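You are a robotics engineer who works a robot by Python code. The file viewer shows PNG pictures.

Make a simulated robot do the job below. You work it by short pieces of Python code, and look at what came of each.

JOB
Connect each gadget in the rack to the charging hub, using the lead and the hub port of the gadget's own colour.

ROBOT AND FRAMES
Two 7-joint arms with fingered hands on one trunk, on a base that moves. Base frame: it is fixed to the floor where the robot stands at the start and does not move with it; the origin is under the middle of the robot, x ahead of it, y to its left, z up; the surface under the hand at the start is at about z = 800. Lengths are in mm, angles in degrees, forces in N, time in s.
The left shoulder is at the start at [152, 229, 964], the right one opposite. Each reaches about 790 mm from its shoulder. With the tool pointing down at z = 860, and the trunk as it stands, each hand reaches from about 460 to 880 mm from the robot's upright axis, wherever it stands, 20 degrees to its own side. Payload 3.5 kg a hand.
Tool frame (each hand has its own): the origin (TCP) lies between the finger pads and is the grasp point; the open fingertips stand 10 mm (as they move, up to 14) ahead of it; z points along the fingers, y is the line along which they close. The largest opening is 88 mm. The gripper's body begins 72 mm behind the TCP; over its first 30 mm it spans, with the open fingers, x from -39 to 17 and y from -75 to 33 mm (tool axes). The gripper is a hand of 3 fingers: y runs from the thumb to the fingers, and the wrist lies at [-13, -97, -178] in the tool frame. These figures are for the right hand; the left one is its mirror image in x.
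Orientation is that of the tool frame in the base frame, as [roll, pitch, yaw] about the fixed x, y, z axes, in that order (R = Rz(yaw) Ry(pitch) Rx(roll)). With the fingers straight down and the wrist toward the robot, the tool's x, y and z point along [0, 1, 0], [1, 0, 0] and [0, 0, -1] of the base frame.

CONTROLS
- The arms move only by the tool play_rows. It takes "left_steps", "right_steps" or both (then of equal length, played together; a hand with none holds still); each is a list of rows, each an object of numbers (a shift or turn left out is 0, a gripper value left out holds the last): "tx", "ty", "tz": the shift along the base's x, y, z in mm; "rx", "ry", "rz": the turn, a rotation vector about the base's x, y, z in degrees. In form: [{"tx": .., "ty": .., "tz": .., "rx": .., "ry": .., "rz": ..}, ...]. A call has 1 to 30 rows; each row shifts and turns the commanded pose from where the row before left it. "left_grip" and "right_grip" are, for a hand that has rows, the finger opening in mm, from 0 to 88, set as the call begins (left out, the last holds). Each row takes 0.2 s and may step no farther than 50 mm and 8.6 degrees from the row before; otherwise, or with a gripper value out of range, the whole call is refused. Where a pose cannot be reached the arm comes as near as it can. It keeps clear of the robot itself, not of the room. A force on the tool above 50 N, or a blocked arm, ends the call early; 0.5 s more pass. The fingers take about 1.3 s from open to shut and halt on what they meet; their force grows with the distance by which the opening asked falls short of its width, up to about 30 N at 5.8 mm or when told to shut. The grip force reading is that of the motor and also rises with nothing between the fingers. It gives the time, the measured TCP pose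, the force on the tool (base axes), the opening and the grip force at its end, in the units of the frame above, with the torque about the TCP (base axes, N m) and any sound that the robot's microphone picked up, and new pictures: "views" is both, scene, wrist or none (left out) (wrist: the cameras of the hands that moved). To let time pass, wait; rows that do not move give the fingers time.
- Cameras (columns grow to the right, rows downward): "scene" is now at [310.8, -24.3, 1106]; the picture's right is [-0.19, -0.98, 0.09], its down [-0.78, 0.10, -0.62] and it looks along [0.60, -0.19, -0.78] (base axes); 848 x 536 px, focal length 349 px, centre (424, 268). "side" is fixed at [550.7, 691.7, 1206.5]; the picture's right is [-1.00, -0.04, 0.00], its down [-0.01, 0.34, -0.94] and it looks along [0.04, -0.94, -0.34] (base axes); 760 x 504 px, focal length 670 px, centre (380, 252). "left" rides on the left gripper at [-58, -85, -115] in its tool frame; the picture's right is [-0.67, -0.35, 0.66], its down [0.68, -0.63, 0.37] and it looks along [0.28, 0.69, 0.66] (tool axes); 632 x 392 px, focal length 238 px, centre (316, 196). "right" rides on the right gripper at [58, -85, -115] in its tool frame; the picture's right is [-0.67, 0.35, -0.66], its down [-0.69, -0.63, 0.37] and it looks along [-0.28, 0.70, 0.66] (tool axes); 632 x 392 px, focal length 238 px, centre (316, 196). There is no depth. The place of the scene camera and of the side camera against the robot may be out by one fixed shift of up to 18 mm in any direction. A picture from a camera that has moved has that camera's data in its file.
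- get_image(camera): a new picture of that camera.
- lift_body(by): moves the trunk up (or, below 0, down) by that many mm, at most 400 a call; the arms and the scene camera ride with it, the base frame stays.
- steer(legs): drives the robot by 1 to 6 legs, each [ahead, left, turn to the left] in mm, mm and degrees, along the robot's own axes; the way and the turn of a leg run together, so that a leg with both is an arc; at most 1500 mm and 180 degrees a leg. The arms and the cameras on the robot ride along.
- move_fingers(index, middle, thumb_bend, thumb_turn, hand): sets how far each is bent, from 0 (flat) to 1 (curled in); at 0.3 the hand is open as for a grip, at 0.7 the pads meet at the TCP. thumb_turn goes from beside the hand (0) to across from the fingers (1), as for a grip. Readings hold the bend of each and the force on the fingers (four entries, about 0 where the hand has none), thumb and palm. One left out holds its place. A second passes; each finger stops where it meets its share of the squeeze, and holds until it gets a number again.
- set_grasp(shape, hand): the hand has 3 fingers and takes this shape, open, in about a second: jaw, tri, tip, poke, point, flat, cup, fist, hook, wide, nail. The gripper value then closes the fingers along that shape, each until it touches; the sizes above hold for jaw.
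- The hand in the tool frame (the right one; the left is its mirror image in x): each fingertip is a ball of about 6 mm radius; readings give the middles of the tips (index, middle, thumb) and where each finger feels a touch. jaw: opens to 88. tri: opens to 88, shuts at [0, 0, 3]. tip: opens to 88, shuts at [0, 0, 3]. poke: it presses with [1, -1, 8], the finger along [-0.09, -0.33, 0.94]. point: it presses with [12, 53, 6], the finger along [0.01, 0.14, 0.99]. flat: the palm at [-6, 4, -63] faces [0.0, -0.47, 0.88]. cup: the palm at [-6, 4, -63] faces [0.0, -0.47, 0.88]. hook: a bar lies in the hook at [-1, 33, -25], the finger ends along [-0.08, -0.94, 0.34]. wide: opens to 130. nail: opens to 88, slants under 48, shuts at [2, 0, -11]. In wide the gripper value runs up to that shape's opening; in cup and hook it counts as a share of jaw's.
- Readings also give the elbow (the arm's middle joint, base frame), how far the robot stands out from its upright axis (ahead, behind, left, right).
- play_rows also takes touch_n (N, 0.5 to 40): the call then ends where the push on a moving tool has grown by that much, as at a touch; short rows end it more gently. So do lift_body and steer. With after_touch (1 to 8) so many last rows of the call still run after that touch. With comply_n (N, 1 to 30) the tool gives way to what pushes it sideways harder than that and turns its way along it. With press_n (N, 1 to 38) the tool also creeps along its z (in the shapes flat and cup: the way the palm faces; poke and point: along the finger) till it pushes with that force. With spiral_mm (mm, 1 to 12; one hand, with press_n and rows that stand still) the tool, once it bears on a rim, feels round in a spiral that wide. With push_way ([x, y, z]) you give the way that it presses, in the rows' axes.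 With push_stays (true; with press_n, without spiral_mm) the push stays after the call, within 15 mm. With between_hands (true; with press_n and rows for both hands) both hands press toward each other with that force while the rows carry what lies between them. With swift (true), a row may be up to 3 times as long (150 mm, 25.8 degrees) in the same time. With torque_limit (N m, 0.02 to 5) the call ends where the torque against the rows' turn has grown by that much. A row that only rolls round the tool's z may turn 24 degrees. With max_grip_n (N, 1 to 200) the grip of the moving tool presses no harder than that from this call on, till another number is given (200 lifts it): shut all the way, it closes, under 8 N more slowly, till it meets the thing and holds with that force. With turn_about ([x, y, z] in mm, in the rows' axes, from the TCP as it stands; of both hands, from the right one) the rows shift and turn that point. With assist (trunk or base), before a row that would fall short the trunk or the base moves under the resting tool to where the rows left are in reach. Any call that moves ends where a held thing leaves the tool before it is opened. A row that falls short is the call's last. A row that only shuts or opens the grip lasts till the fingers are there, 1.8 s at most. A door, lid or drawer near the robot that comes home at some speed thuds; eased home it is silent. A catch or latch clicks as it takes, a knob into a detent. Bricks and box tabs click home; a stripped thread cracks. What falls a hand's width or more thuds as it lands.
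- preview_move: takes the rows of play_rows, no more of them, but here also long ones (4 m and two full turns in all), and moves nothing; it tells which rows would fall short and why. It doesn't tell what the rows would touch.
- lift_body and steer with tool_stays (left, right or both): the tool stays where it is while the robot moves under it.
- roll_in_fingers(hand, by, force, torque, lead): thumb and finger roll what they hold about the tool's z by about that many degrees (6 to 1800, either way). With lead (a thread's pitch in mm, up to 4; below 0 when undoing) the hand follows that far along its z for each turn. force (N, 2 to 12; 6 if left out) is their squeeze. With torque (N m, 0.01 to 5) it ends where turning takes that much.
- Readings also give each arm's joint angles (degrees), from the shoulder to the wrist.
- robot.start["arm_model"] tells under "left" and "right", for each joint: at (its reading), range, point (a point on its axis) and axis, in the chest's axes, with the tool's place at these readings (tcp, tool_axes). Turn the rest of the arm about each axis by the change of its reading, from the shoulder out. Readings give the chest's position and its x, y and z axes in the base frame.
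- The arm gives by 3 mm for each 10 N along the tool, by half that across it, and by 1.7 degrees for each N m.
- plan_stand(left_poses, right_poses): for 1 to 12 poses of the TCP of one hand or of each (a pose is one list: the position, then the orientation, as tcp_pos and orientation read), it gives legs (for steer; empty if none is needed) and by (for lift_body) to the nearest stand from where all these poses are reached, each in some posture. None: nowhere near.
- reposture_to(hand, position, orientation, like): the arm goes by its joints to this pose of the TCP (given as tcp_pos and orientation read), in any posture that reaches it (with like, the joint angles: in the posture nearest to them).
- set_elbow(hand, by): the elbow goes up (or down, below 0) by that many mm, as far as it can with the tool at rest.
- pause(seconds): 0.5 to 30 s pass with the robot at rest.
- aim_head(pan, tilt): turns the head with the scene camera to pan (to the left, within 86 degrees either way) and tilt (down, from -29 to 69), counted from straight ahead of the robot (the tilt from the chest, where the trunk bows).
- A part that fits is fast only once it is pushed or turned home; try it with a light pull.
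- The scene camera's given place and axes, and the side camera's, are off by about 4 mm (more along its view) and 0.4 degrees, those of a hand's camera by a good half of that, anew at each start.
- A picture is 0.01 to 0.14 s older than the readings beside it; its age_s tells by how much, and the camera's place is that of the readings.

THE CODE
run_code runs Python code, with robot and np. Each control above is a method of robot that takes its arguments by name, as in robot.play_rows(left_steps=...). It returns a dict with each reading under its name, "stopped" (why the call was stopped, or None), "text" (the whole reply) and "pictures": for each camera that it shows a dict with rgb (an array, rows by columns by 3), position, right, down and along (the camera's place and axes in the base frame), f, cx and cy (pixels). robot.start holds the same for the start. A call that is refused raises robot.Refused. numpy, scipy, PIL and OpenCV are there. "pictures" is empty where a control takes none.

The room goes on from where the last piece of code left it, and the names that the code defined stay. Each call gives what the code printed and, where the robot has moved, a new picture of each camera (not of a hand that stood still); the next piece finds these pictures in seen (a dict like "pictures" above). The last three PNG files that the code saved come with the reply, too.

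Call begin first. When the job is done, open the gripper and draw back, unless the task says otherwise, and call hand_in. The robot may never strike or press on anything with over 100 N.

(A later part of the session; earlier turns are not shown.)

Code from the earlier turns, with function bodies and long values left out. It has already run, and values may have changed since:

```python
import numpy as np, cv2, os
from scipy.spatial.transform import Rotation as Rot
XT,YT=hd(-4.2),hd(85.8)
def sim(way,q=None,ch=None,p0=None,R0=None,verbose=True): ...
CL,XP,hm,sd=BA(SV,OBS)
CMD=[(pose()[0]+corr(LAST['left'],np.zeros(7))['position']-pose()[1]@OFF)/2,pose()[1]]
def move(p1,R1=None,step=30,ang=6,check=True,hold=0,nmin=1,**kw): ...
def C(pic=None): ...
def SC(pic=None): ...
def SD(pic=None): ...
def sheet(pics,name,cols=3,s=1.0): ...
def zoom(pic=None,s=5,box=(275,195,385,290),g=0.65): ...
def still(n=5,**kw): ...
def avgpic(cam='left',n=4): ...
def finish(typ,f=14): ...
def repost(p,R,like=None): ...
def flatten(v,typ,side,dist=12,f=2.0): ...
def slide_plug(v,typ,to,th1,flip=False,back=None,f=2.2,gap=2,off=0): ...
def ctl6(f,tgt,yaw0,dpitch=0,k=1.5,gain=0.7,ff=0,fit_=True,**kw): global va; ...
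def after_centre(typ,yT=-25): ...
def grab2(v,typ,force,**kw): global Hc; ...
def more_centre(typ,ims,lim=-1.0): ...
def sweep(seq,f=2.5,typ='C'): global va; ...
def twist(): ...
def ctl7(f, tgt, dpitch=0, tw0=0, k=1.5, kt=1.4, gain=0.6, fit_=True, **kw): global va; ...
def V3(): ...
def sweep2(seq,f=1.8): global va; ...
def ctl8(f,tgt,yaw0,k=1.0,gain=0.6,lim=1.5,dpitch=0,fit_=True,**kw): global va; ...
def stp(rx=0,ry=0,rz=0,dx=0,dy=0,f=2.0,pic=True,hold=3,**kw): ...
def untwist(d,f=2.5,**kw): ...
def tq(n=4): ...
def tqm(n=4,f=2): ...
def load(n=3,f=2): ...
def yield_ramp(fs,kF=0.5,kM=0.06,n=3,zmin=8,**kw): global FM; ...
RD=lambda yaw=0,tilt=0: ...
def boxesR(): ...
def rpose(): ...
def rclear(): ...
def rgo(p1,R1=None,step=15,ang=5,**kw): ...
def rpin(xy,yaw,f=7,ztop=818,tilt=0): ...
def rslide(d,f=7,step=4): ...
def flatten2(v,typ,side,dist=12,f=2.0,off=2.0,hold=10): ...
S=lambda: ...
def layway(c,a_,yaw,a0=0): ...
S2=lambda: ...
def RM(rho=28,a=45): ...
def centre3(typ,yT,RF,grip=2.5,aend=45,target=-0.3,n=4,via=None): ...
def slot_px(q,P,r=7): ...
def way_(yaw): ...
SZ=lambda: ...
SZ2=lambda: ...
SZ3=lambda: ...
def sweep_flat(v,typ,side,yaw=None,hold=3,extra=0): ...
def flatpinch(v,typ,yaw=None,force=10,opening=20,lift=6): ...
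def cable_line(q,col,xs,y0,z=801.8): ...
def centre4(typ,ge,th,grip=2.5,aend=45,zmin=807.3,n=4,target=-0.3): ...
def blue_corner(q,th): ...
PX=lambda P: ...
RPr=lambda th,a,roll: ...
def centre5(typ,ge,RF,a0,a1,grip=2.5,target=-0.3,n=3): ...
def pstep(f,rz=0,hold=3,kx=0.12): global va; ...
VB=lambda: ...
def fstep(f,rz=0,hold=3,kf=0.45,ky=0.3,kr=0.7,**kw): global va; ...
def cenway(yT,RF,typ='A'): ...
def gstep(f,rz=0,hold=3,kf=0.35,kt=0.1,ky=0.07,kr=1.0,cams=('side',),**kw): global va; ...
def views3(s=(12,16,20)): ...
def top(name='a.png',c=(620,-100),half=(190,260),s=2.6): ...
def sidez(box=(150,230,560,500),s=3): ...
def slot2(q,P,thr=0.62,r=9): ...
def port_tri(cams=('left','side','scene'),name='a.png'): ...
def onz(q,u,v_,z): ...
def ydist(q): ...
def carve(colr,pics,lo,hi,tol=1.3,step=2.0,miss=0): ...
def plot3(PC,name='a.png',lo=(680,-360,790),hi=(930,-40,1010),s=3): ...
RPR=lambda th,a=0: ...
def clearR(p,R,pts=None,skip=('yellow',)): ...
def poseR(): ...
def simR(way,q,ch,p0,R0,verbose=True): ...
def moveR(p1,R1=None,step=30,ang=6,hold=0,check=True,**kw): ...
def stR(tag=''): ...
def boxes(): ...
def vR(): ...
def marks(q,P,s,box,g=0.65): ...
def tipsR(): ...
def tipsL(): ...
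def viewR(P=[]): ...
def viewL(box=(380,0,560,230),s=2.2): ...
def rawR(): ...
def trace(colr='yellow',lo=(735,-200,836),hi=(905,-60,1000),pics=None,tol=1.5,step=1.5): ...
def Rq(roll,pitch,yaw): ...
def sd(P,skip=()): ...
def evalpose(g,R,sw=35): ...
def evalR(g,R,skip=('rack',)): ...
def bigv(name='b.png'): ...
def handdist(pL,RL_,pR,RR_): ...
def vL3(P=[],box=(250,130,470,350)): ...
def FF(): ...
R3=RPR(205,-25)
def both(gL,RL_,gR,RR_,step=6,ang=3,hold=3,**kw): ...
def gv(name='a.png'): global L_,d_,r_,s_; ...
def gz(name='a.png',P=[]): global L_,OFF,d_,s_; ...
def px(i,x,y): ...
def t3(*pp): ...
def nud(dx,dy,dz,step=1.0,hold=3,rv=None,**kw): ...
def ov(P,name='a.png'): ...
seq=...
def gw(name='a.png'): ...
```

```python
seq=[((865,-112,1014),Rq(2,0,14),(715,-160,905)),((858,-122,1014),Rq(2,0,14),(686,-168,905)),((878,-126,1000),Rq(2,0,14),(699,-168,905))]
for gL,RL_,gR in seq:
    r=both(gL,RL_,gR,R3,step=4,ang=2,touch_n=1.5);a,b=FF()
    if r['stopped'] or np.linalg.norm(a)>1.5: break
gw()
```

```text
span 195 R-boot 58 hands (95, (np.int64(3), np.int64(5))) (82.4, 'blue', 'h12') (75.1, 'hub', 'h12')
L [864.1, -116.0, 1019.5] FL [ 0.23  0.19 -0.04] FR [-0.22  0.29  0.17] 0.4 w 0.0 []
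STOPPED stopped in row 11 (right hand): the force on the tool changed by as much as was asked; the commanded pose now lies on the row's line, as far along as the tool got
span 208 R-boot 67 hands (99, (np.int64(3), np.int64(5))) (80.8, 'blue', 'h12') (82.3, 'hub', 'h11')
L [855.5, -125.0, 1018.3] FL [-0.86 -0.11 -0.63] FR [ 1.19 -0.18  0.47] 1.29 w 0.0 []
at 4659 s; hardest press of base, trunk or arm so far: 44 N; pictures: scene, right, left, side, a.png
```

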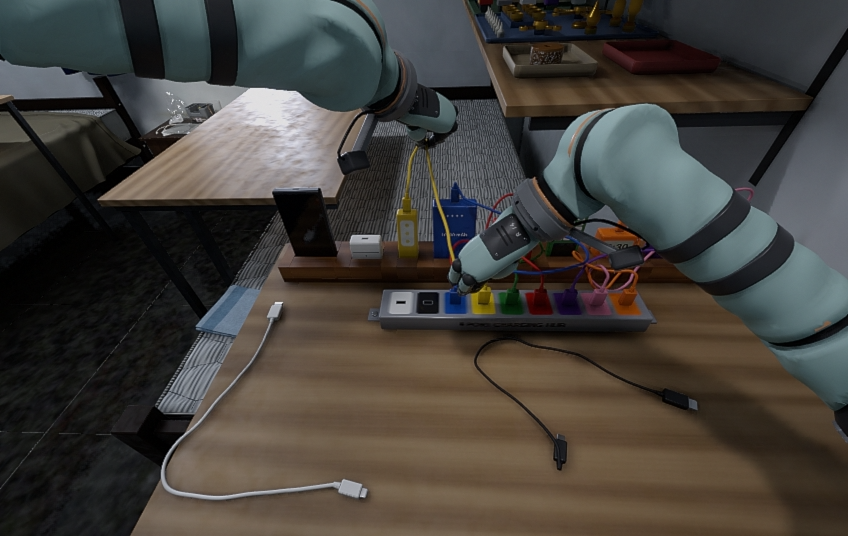

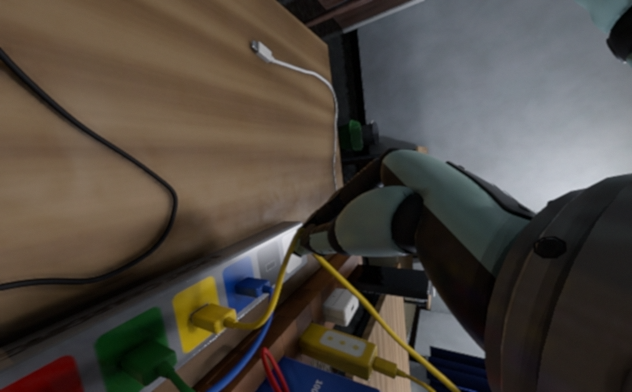

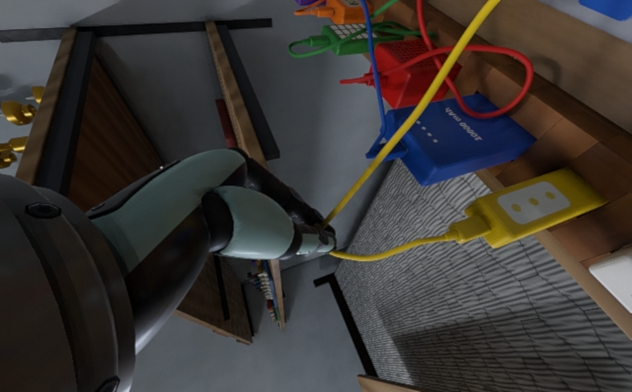

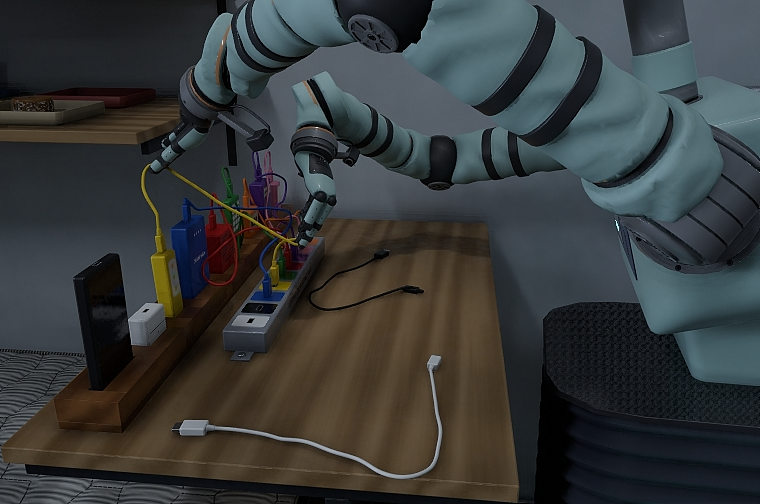

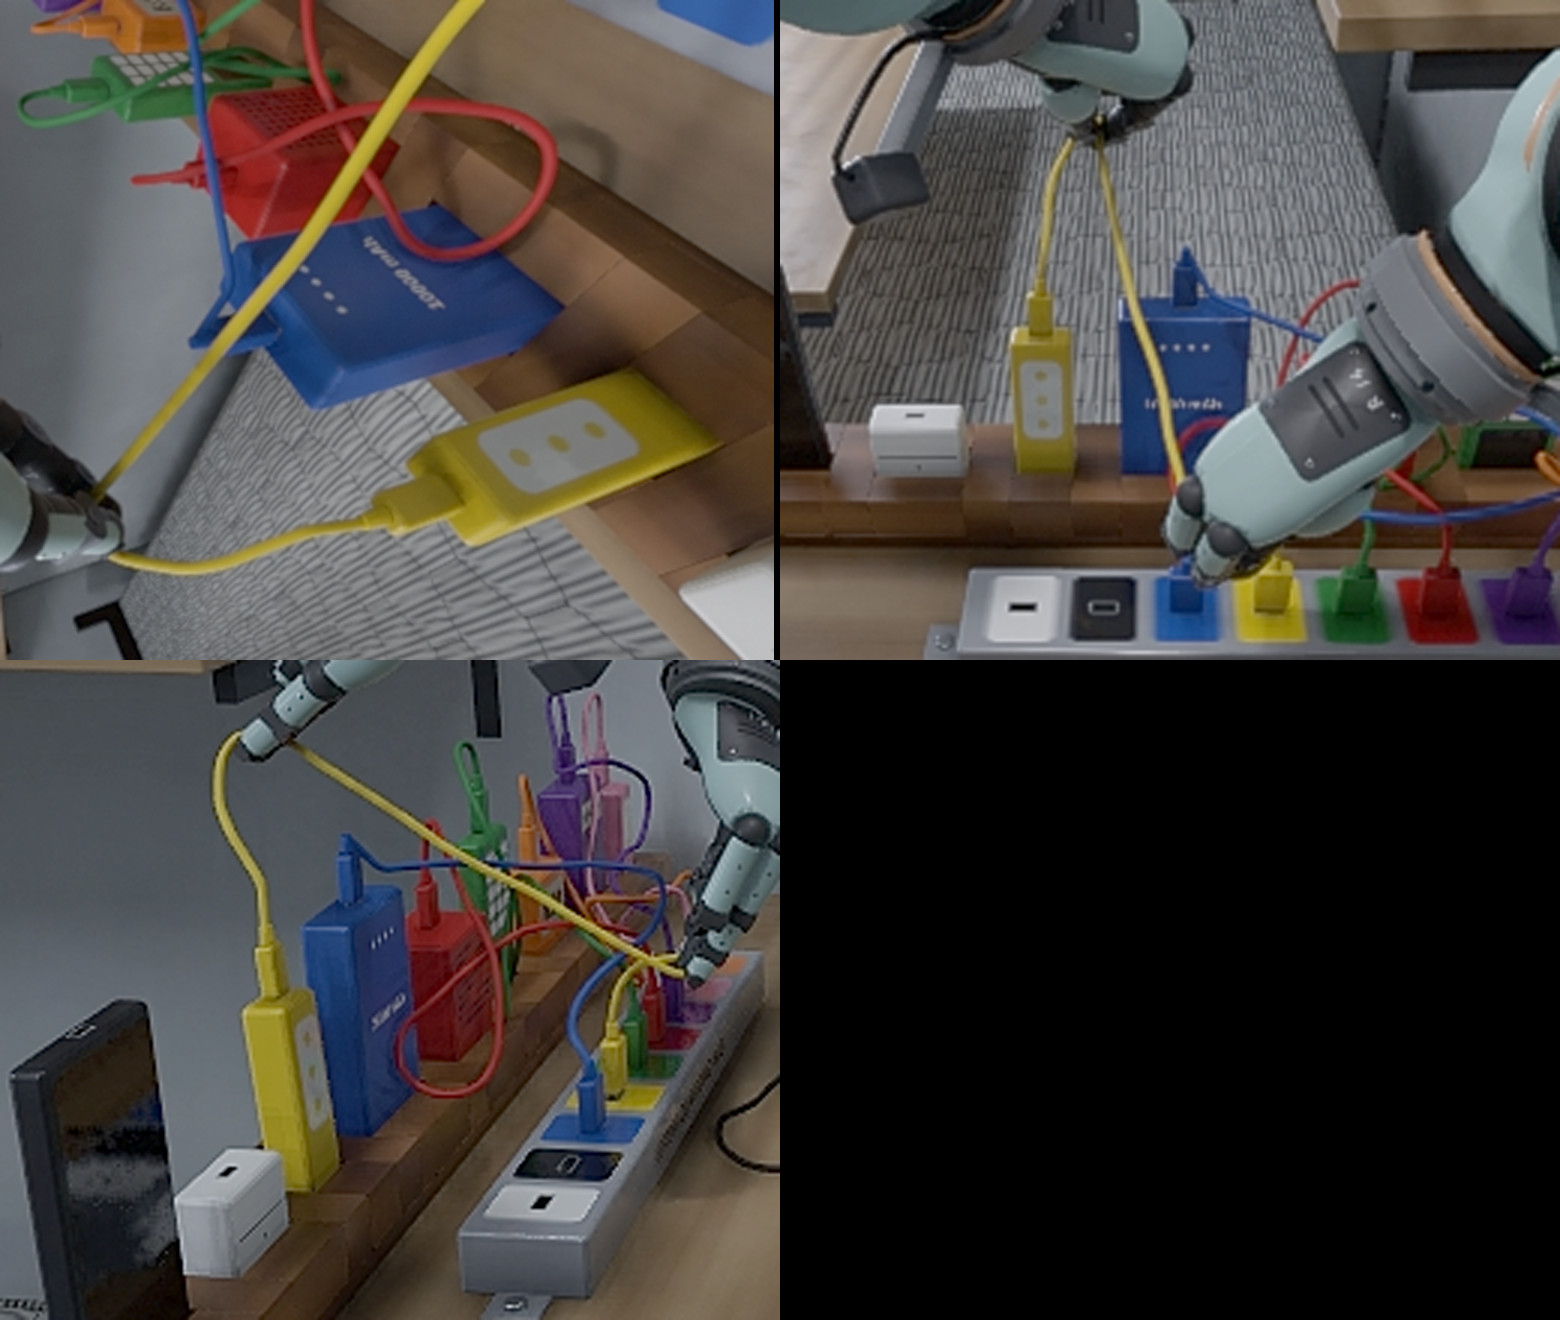

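```python
seq=[((870,-132,1004),Rq(2,0,14),(700,-176,905)),((884,-138,986),Rq(2,3,12),(708,-182,905))]
for g,R,_ in seq: print(evalpose(np.array(g,float),R,45))
for gL,RL_,gR in seq:
    r=both(gL,RL_,gR,R3,step=4,ang=2,touch_n=1.5);a,b=FF()
    if r['stopped'] or np.linalg.norm(a)>1.5: break
gw('b.png')
still(8,left_grip=26);FF();gw()
```

```text
(186, 70, 'blue', np.int64(12), 106, array([ 551.,  147., 1212.]))
(166, 58, 'blue', np.int64(12), 87, array([ 562.,  135., 1196.]))
span 202 R-boot 56 hands (93, (np.int64(3), np.int64(5))) (71.4, 'blue', 'h12') (76.8, 'hub', 'h12')
L [867.8, -131.9, 1007.5] FL [ 0.01 -0.11 -0.22] FR [0.12 0.23 0.1 ] 0.28 w 0.0 []
span 199 R-boot 50 hands (97, (np.int64(3), np.int64(5))) (58.8, 'blue', 'h12') (76.4, 'hub', 'h12')
L [882.9, -136.7, 989.1] FL [-0.12  0.07 -0.14] FR [-0.13  0.14  0.12] 0.23 w 0.0 []
L [882.9, -136.7, 989.0] FL [0.2  0.06 0.12] FR [0.25 0.26 0.05] 0.36 w 26.5 []
at 4667 s; hardest press of base, trunk or arm so far: 44 N; pictures: scene, right, left, side, b.png, a.png
```

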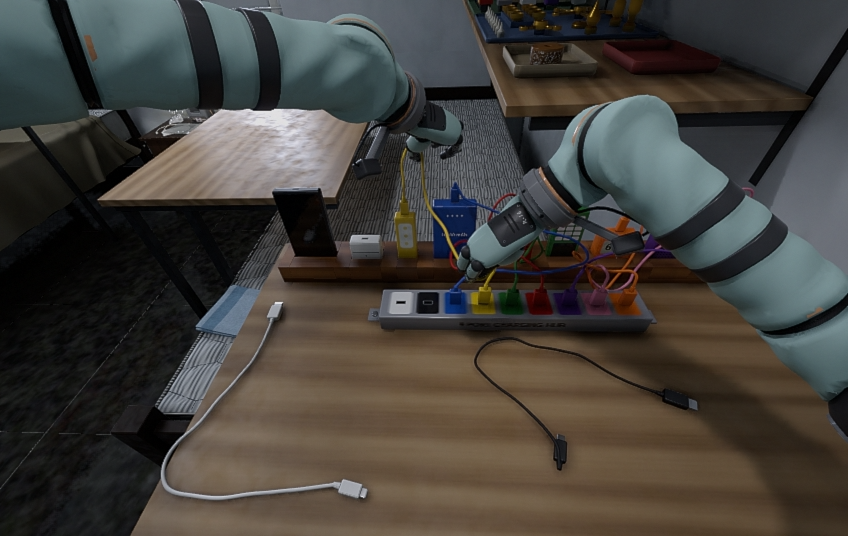

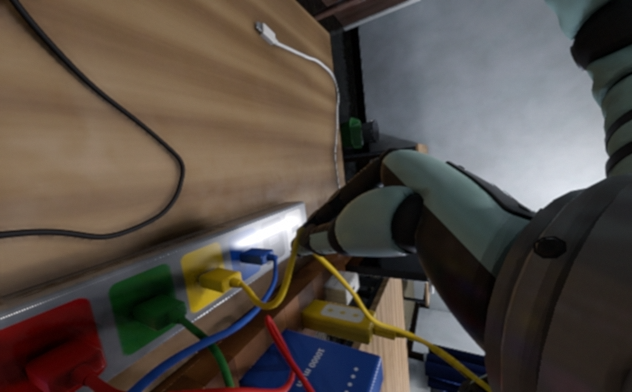

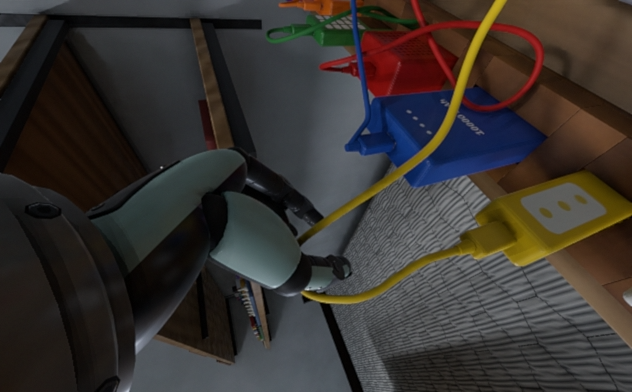

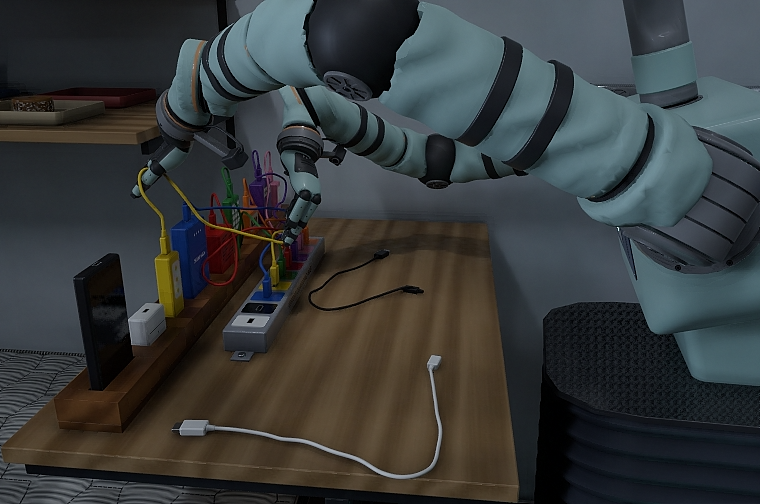

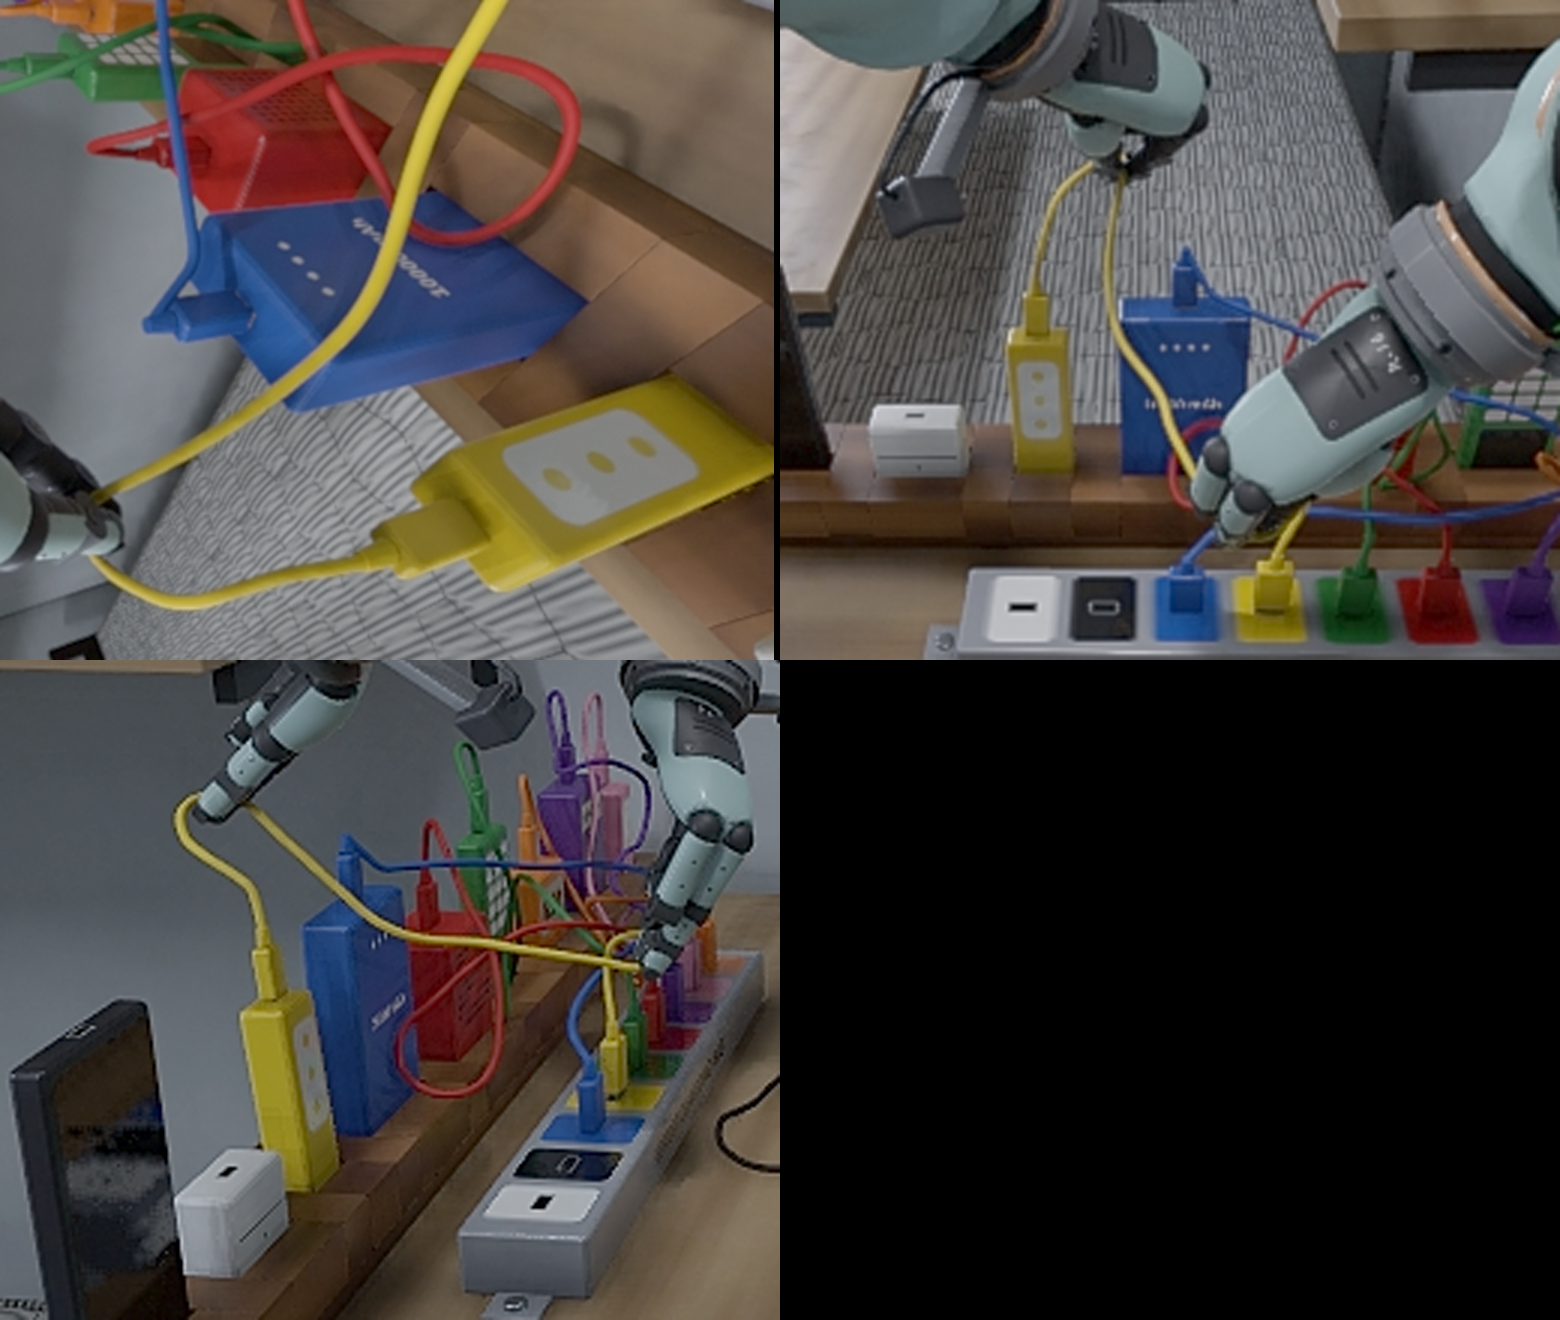

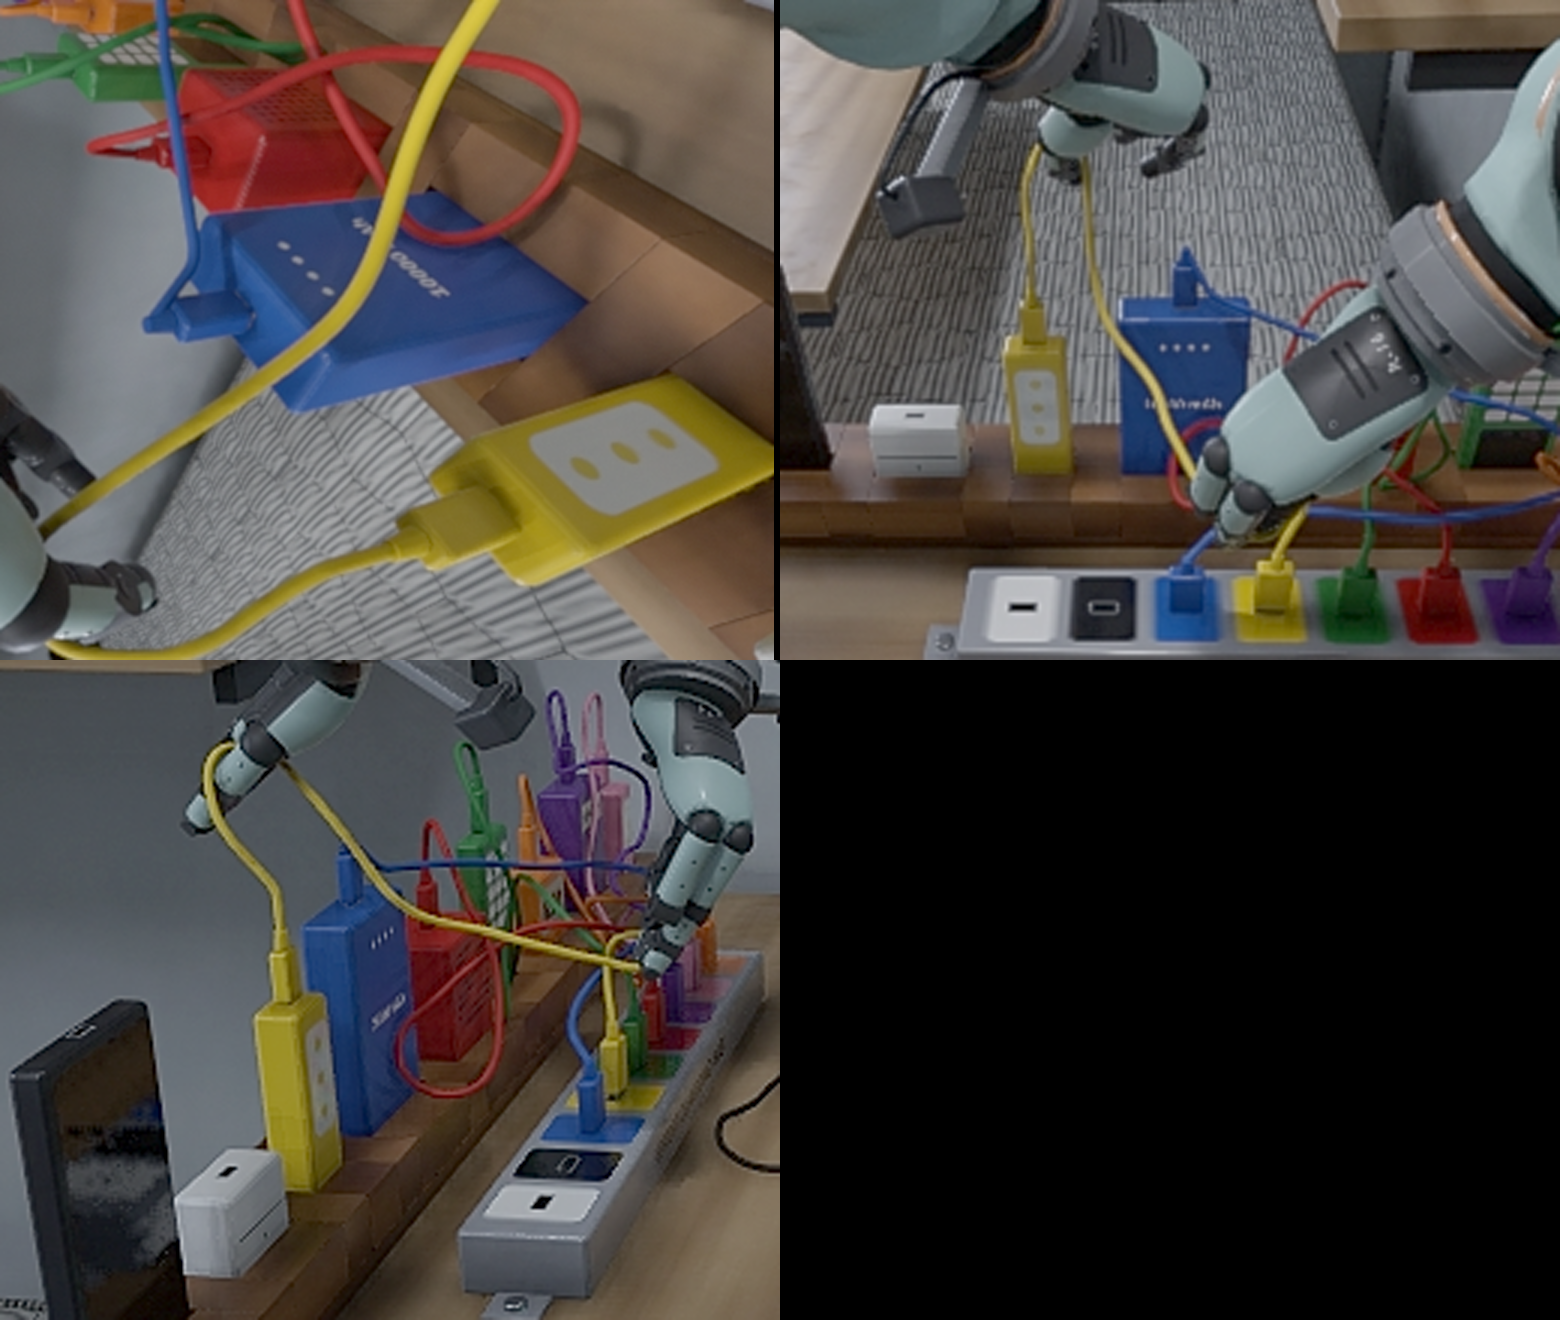

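```python
still(3,left_grip=34)
nud(0,22,0,step=3,touch_n=1.2);gw()
```

```text
moved [ 0.5 20.  -1.4] F [-0.07, 0.11, 0.1] []
at 4672 s; hardest press of base, trunk or arm so far: 44 N; pictures: scene, left, side, a.png
```

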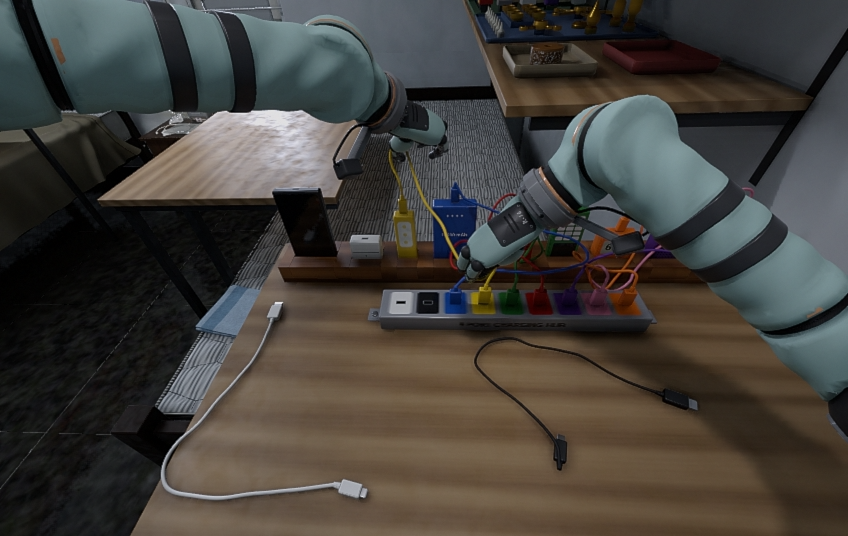

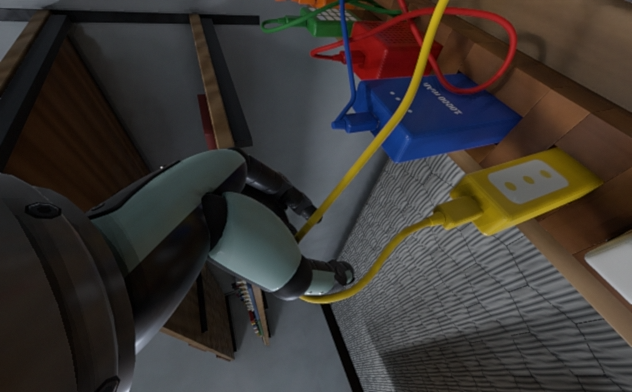

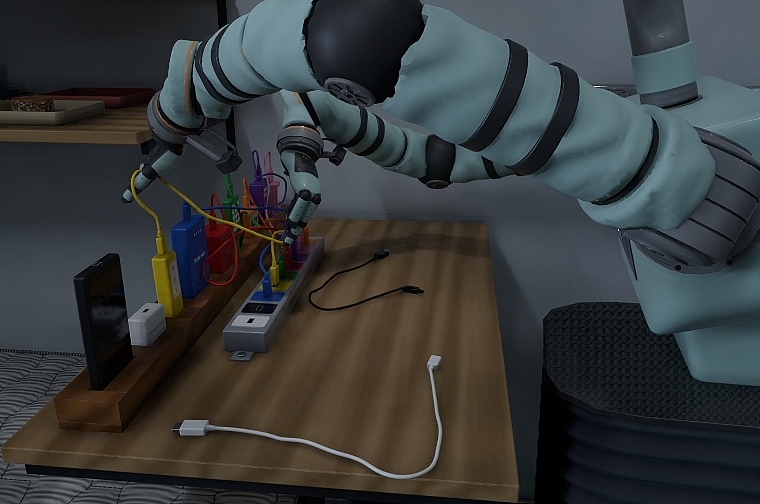

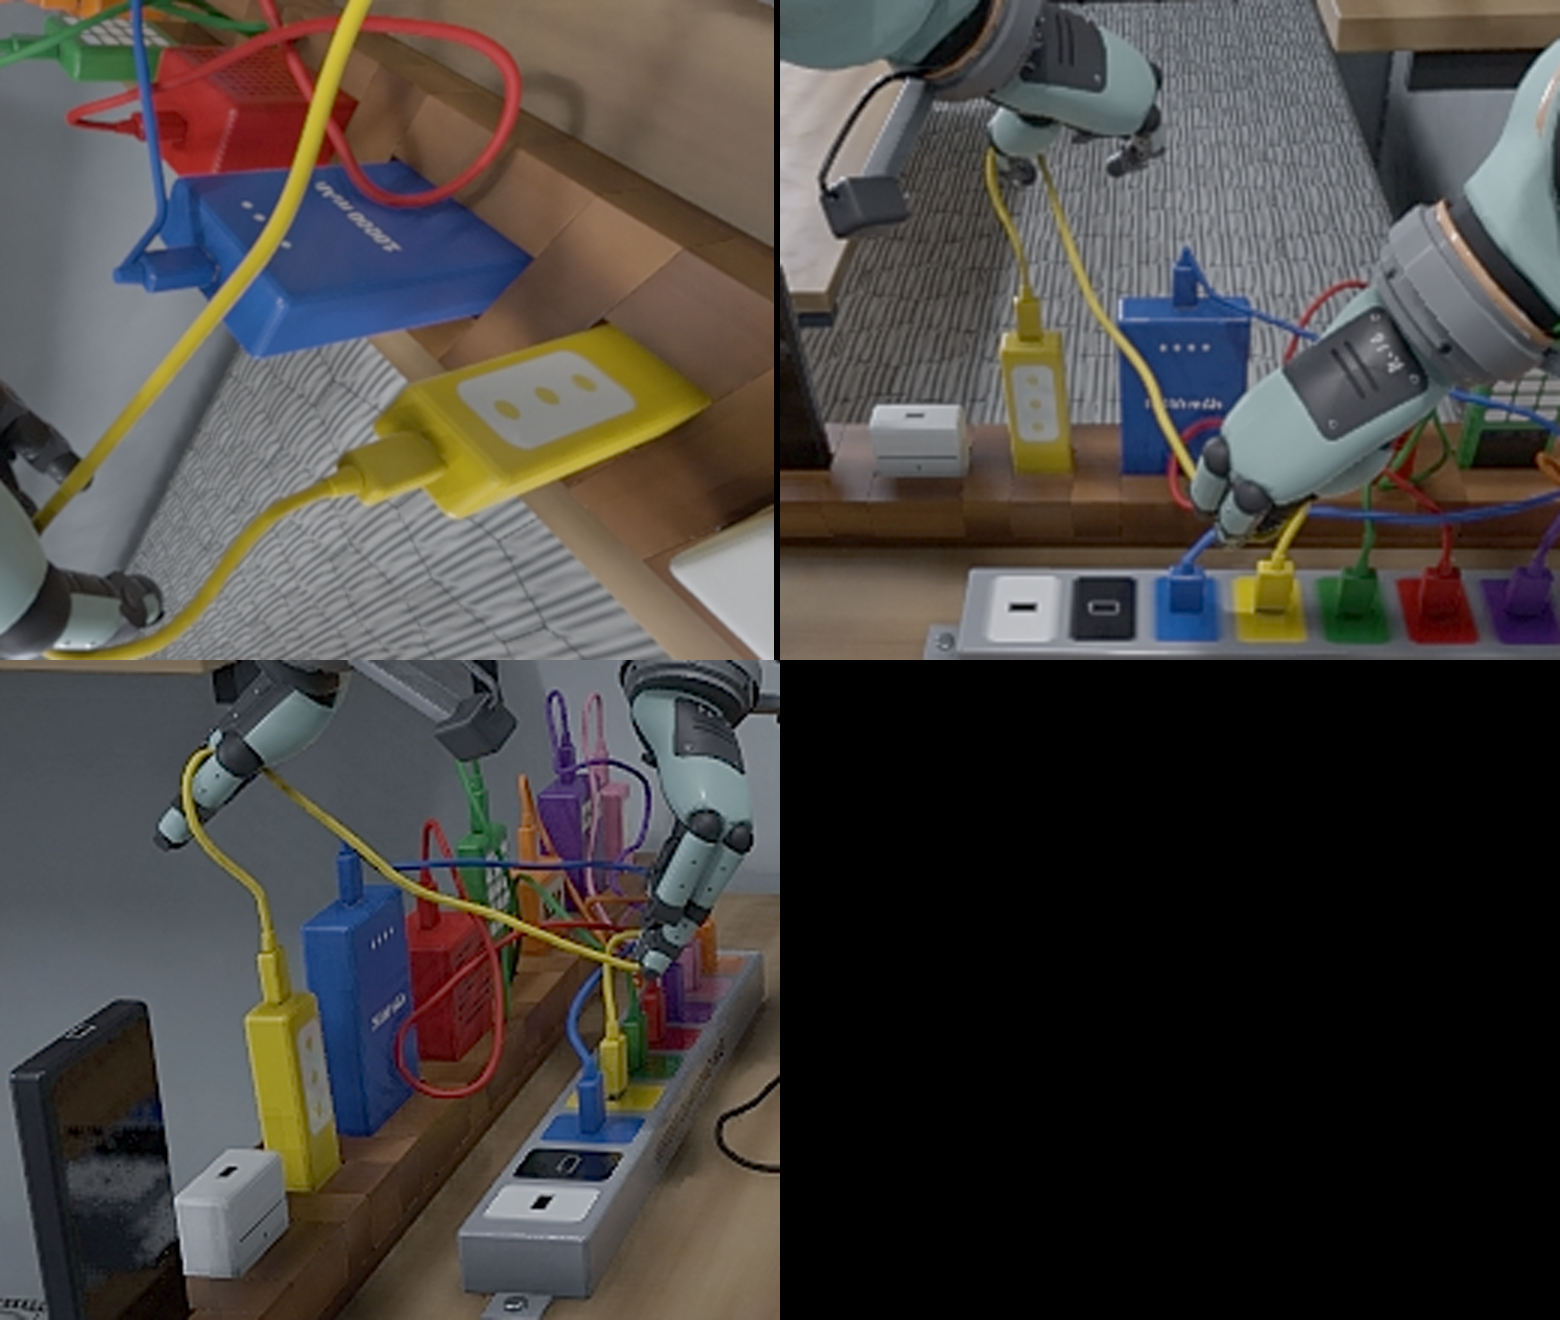

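```python
u=-CMD[1][:,2]*20-CMD[1][:,1]*4
nud(u@XT,u@YT,u[2]-3,step=2.5,touch_n=1.2);gw('b.png')
```

```text
moved [-14.8   0.1  12.2] F [-0.28, -0.19, -0.73] []
at 4676 s; hardest press of base, trunk or arm so far: 44 N; pictures: scene, left, side, b.png
```

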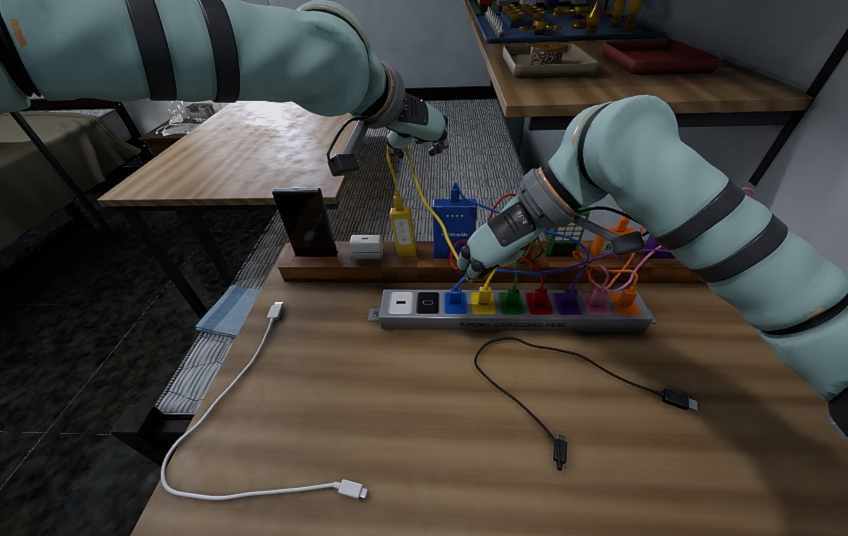

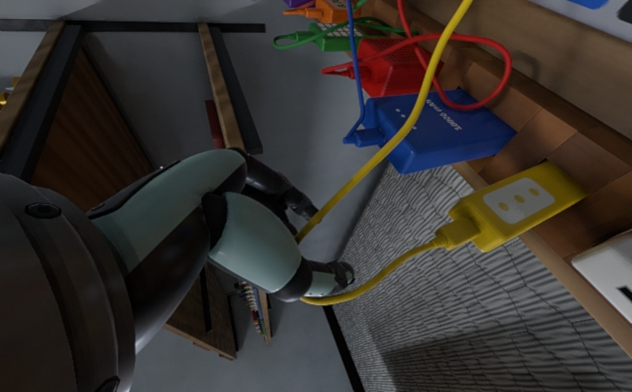

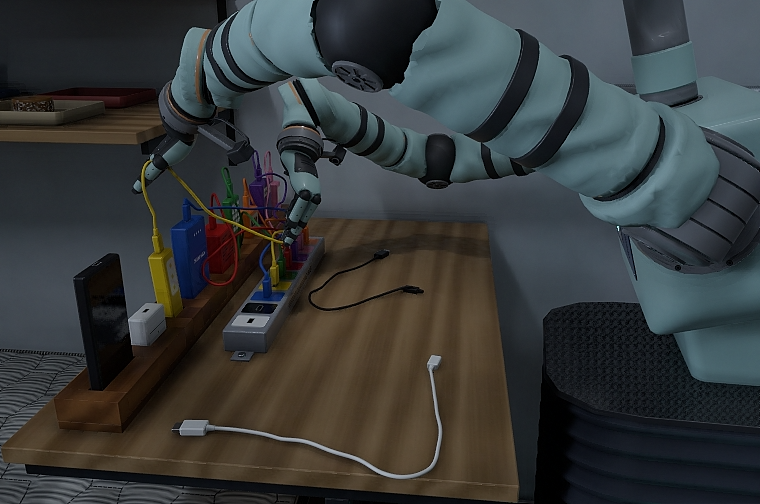

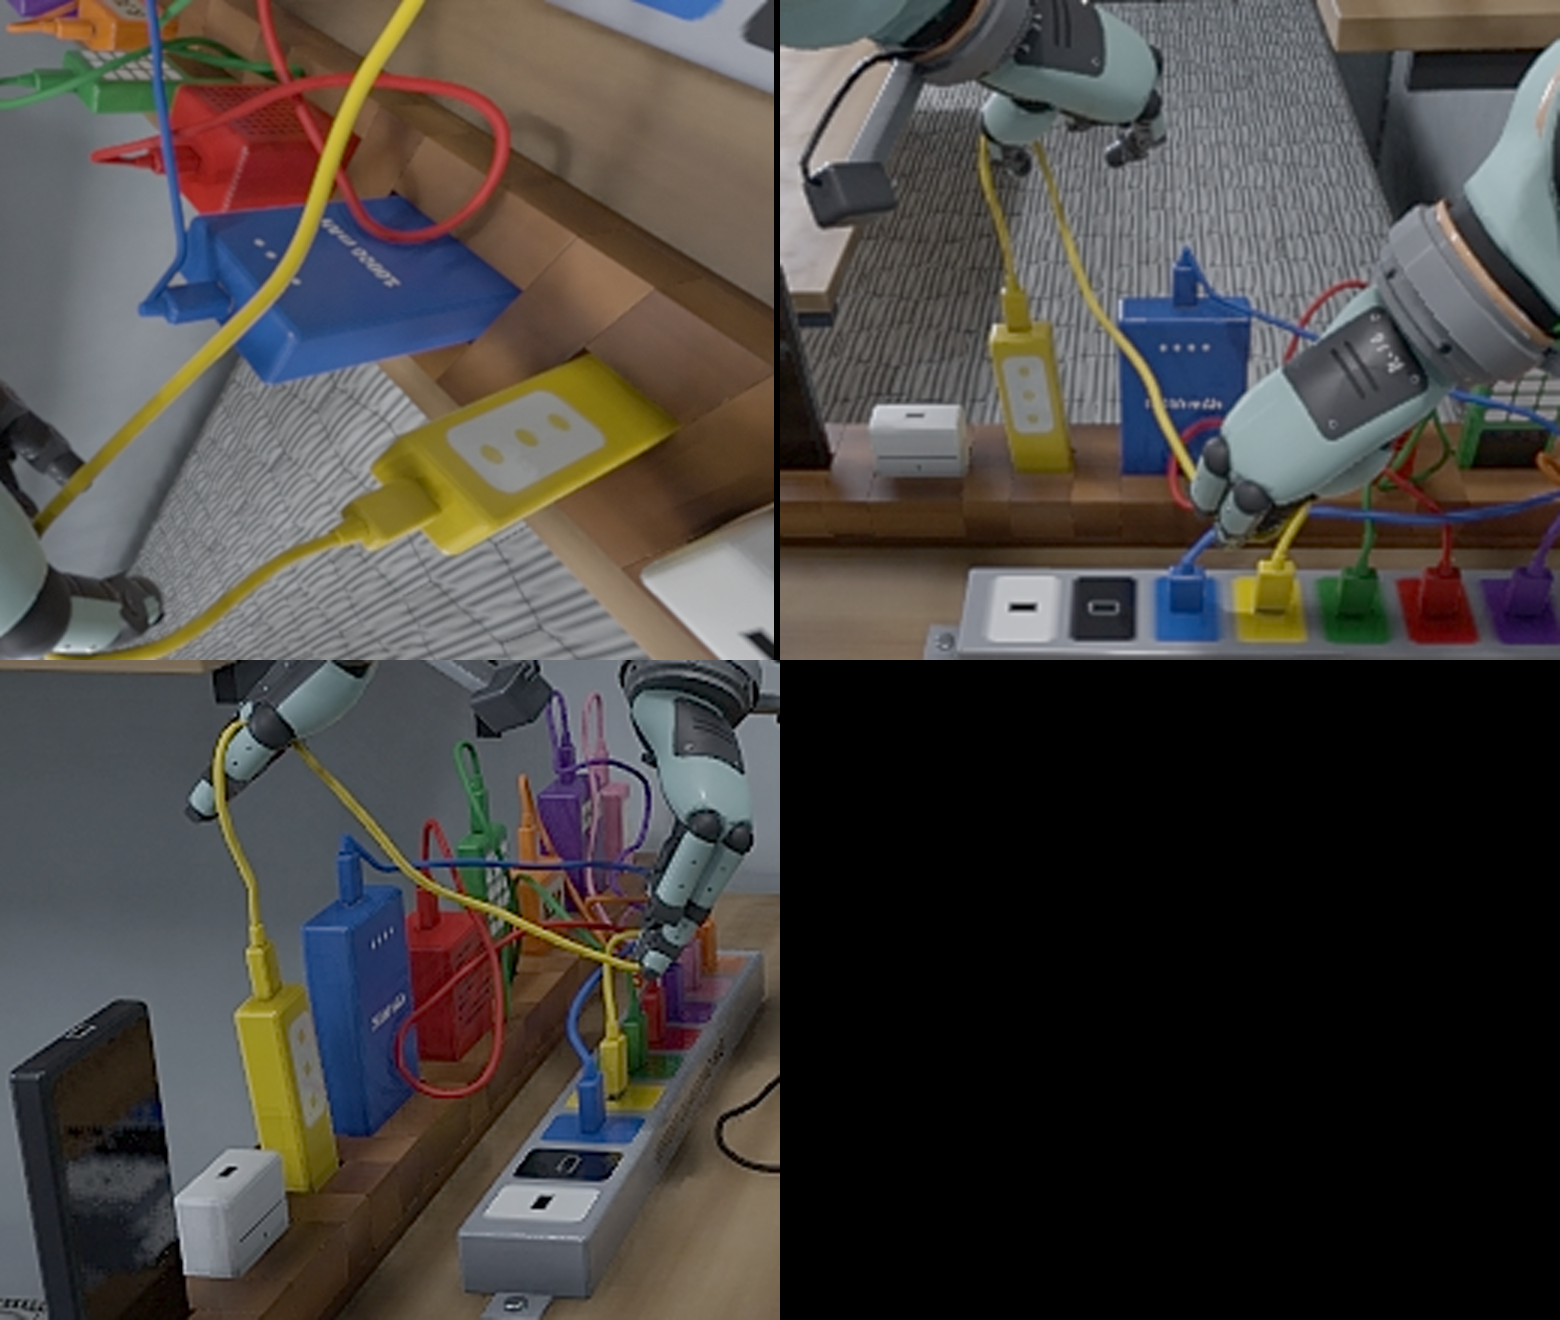

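```python
nud(2,-6,-11,step=2.5)
p0,R0=CMD[0].copy(),CMD[1].copy();cp=p0+R0@[0,-35,-35]
def rot_about(c,rv,p0,R0):
    Q=Rot.from_rotvec(np.radians(rv)).as_matrix();return c+Q@(p0-c),Q@R0
ax=-R0[:,1];ax[2]=0;ax/=np.linalg.norm(ax)
w1=rot_about(cp,ax*20,p0,R0);w2=rot_about(cp,ax*40,p0,R0);print(w2[0],w2[1].round(2))
sim([w1,w2]);print(handdist(*w2,*poseR()))
for w_ in (w1,w2):
    r=move(*w_,step=3,ang=2.5,hold=2,touch_n=1.5)
    if r['stopped']: break
FF();print(np.round(tipsL()));gw('b.png')
```

```text
moved [ 1.1 -4.5 -9.8] F [0.08, 0.14, 0.37] []
[ 848.7  -124.03  980.53] [[ 0.99  0.11  0.03]
 [ 0.11 -0.99  0.03]
 [ 0.03 -0.03 -1.  ]]
   [ 860.84 -122.36  982.85] q [123.  48. -99.  64. 138. -54. -32.] err 0.2 elb [ 583.  155. 1159.] (48.9, 'blue', 'h12')
   [ 848.7  -124.03  980.53] q [118.  38. -92.  38. 161. -84. -29.] err 0.3 elb [ 594.  106. 1128.] (47.0, 'blue', 'h12')
(131, (np.int64(8), np.int64(2)))
L [850.0, -125.8, 979.7] FL [-0.28  0.31  0.22] FR [-0.47 -0.06 -0.26] 0.54 w 35.2 []
[[ 853. -148.  976.]
 [ 856. -123. 1020.]
 [ 847. -103.  978.]]
at 4685 s; hardest press of base, trunk or arm so far: 44 N; pictures: scene, left, side, b.png
```

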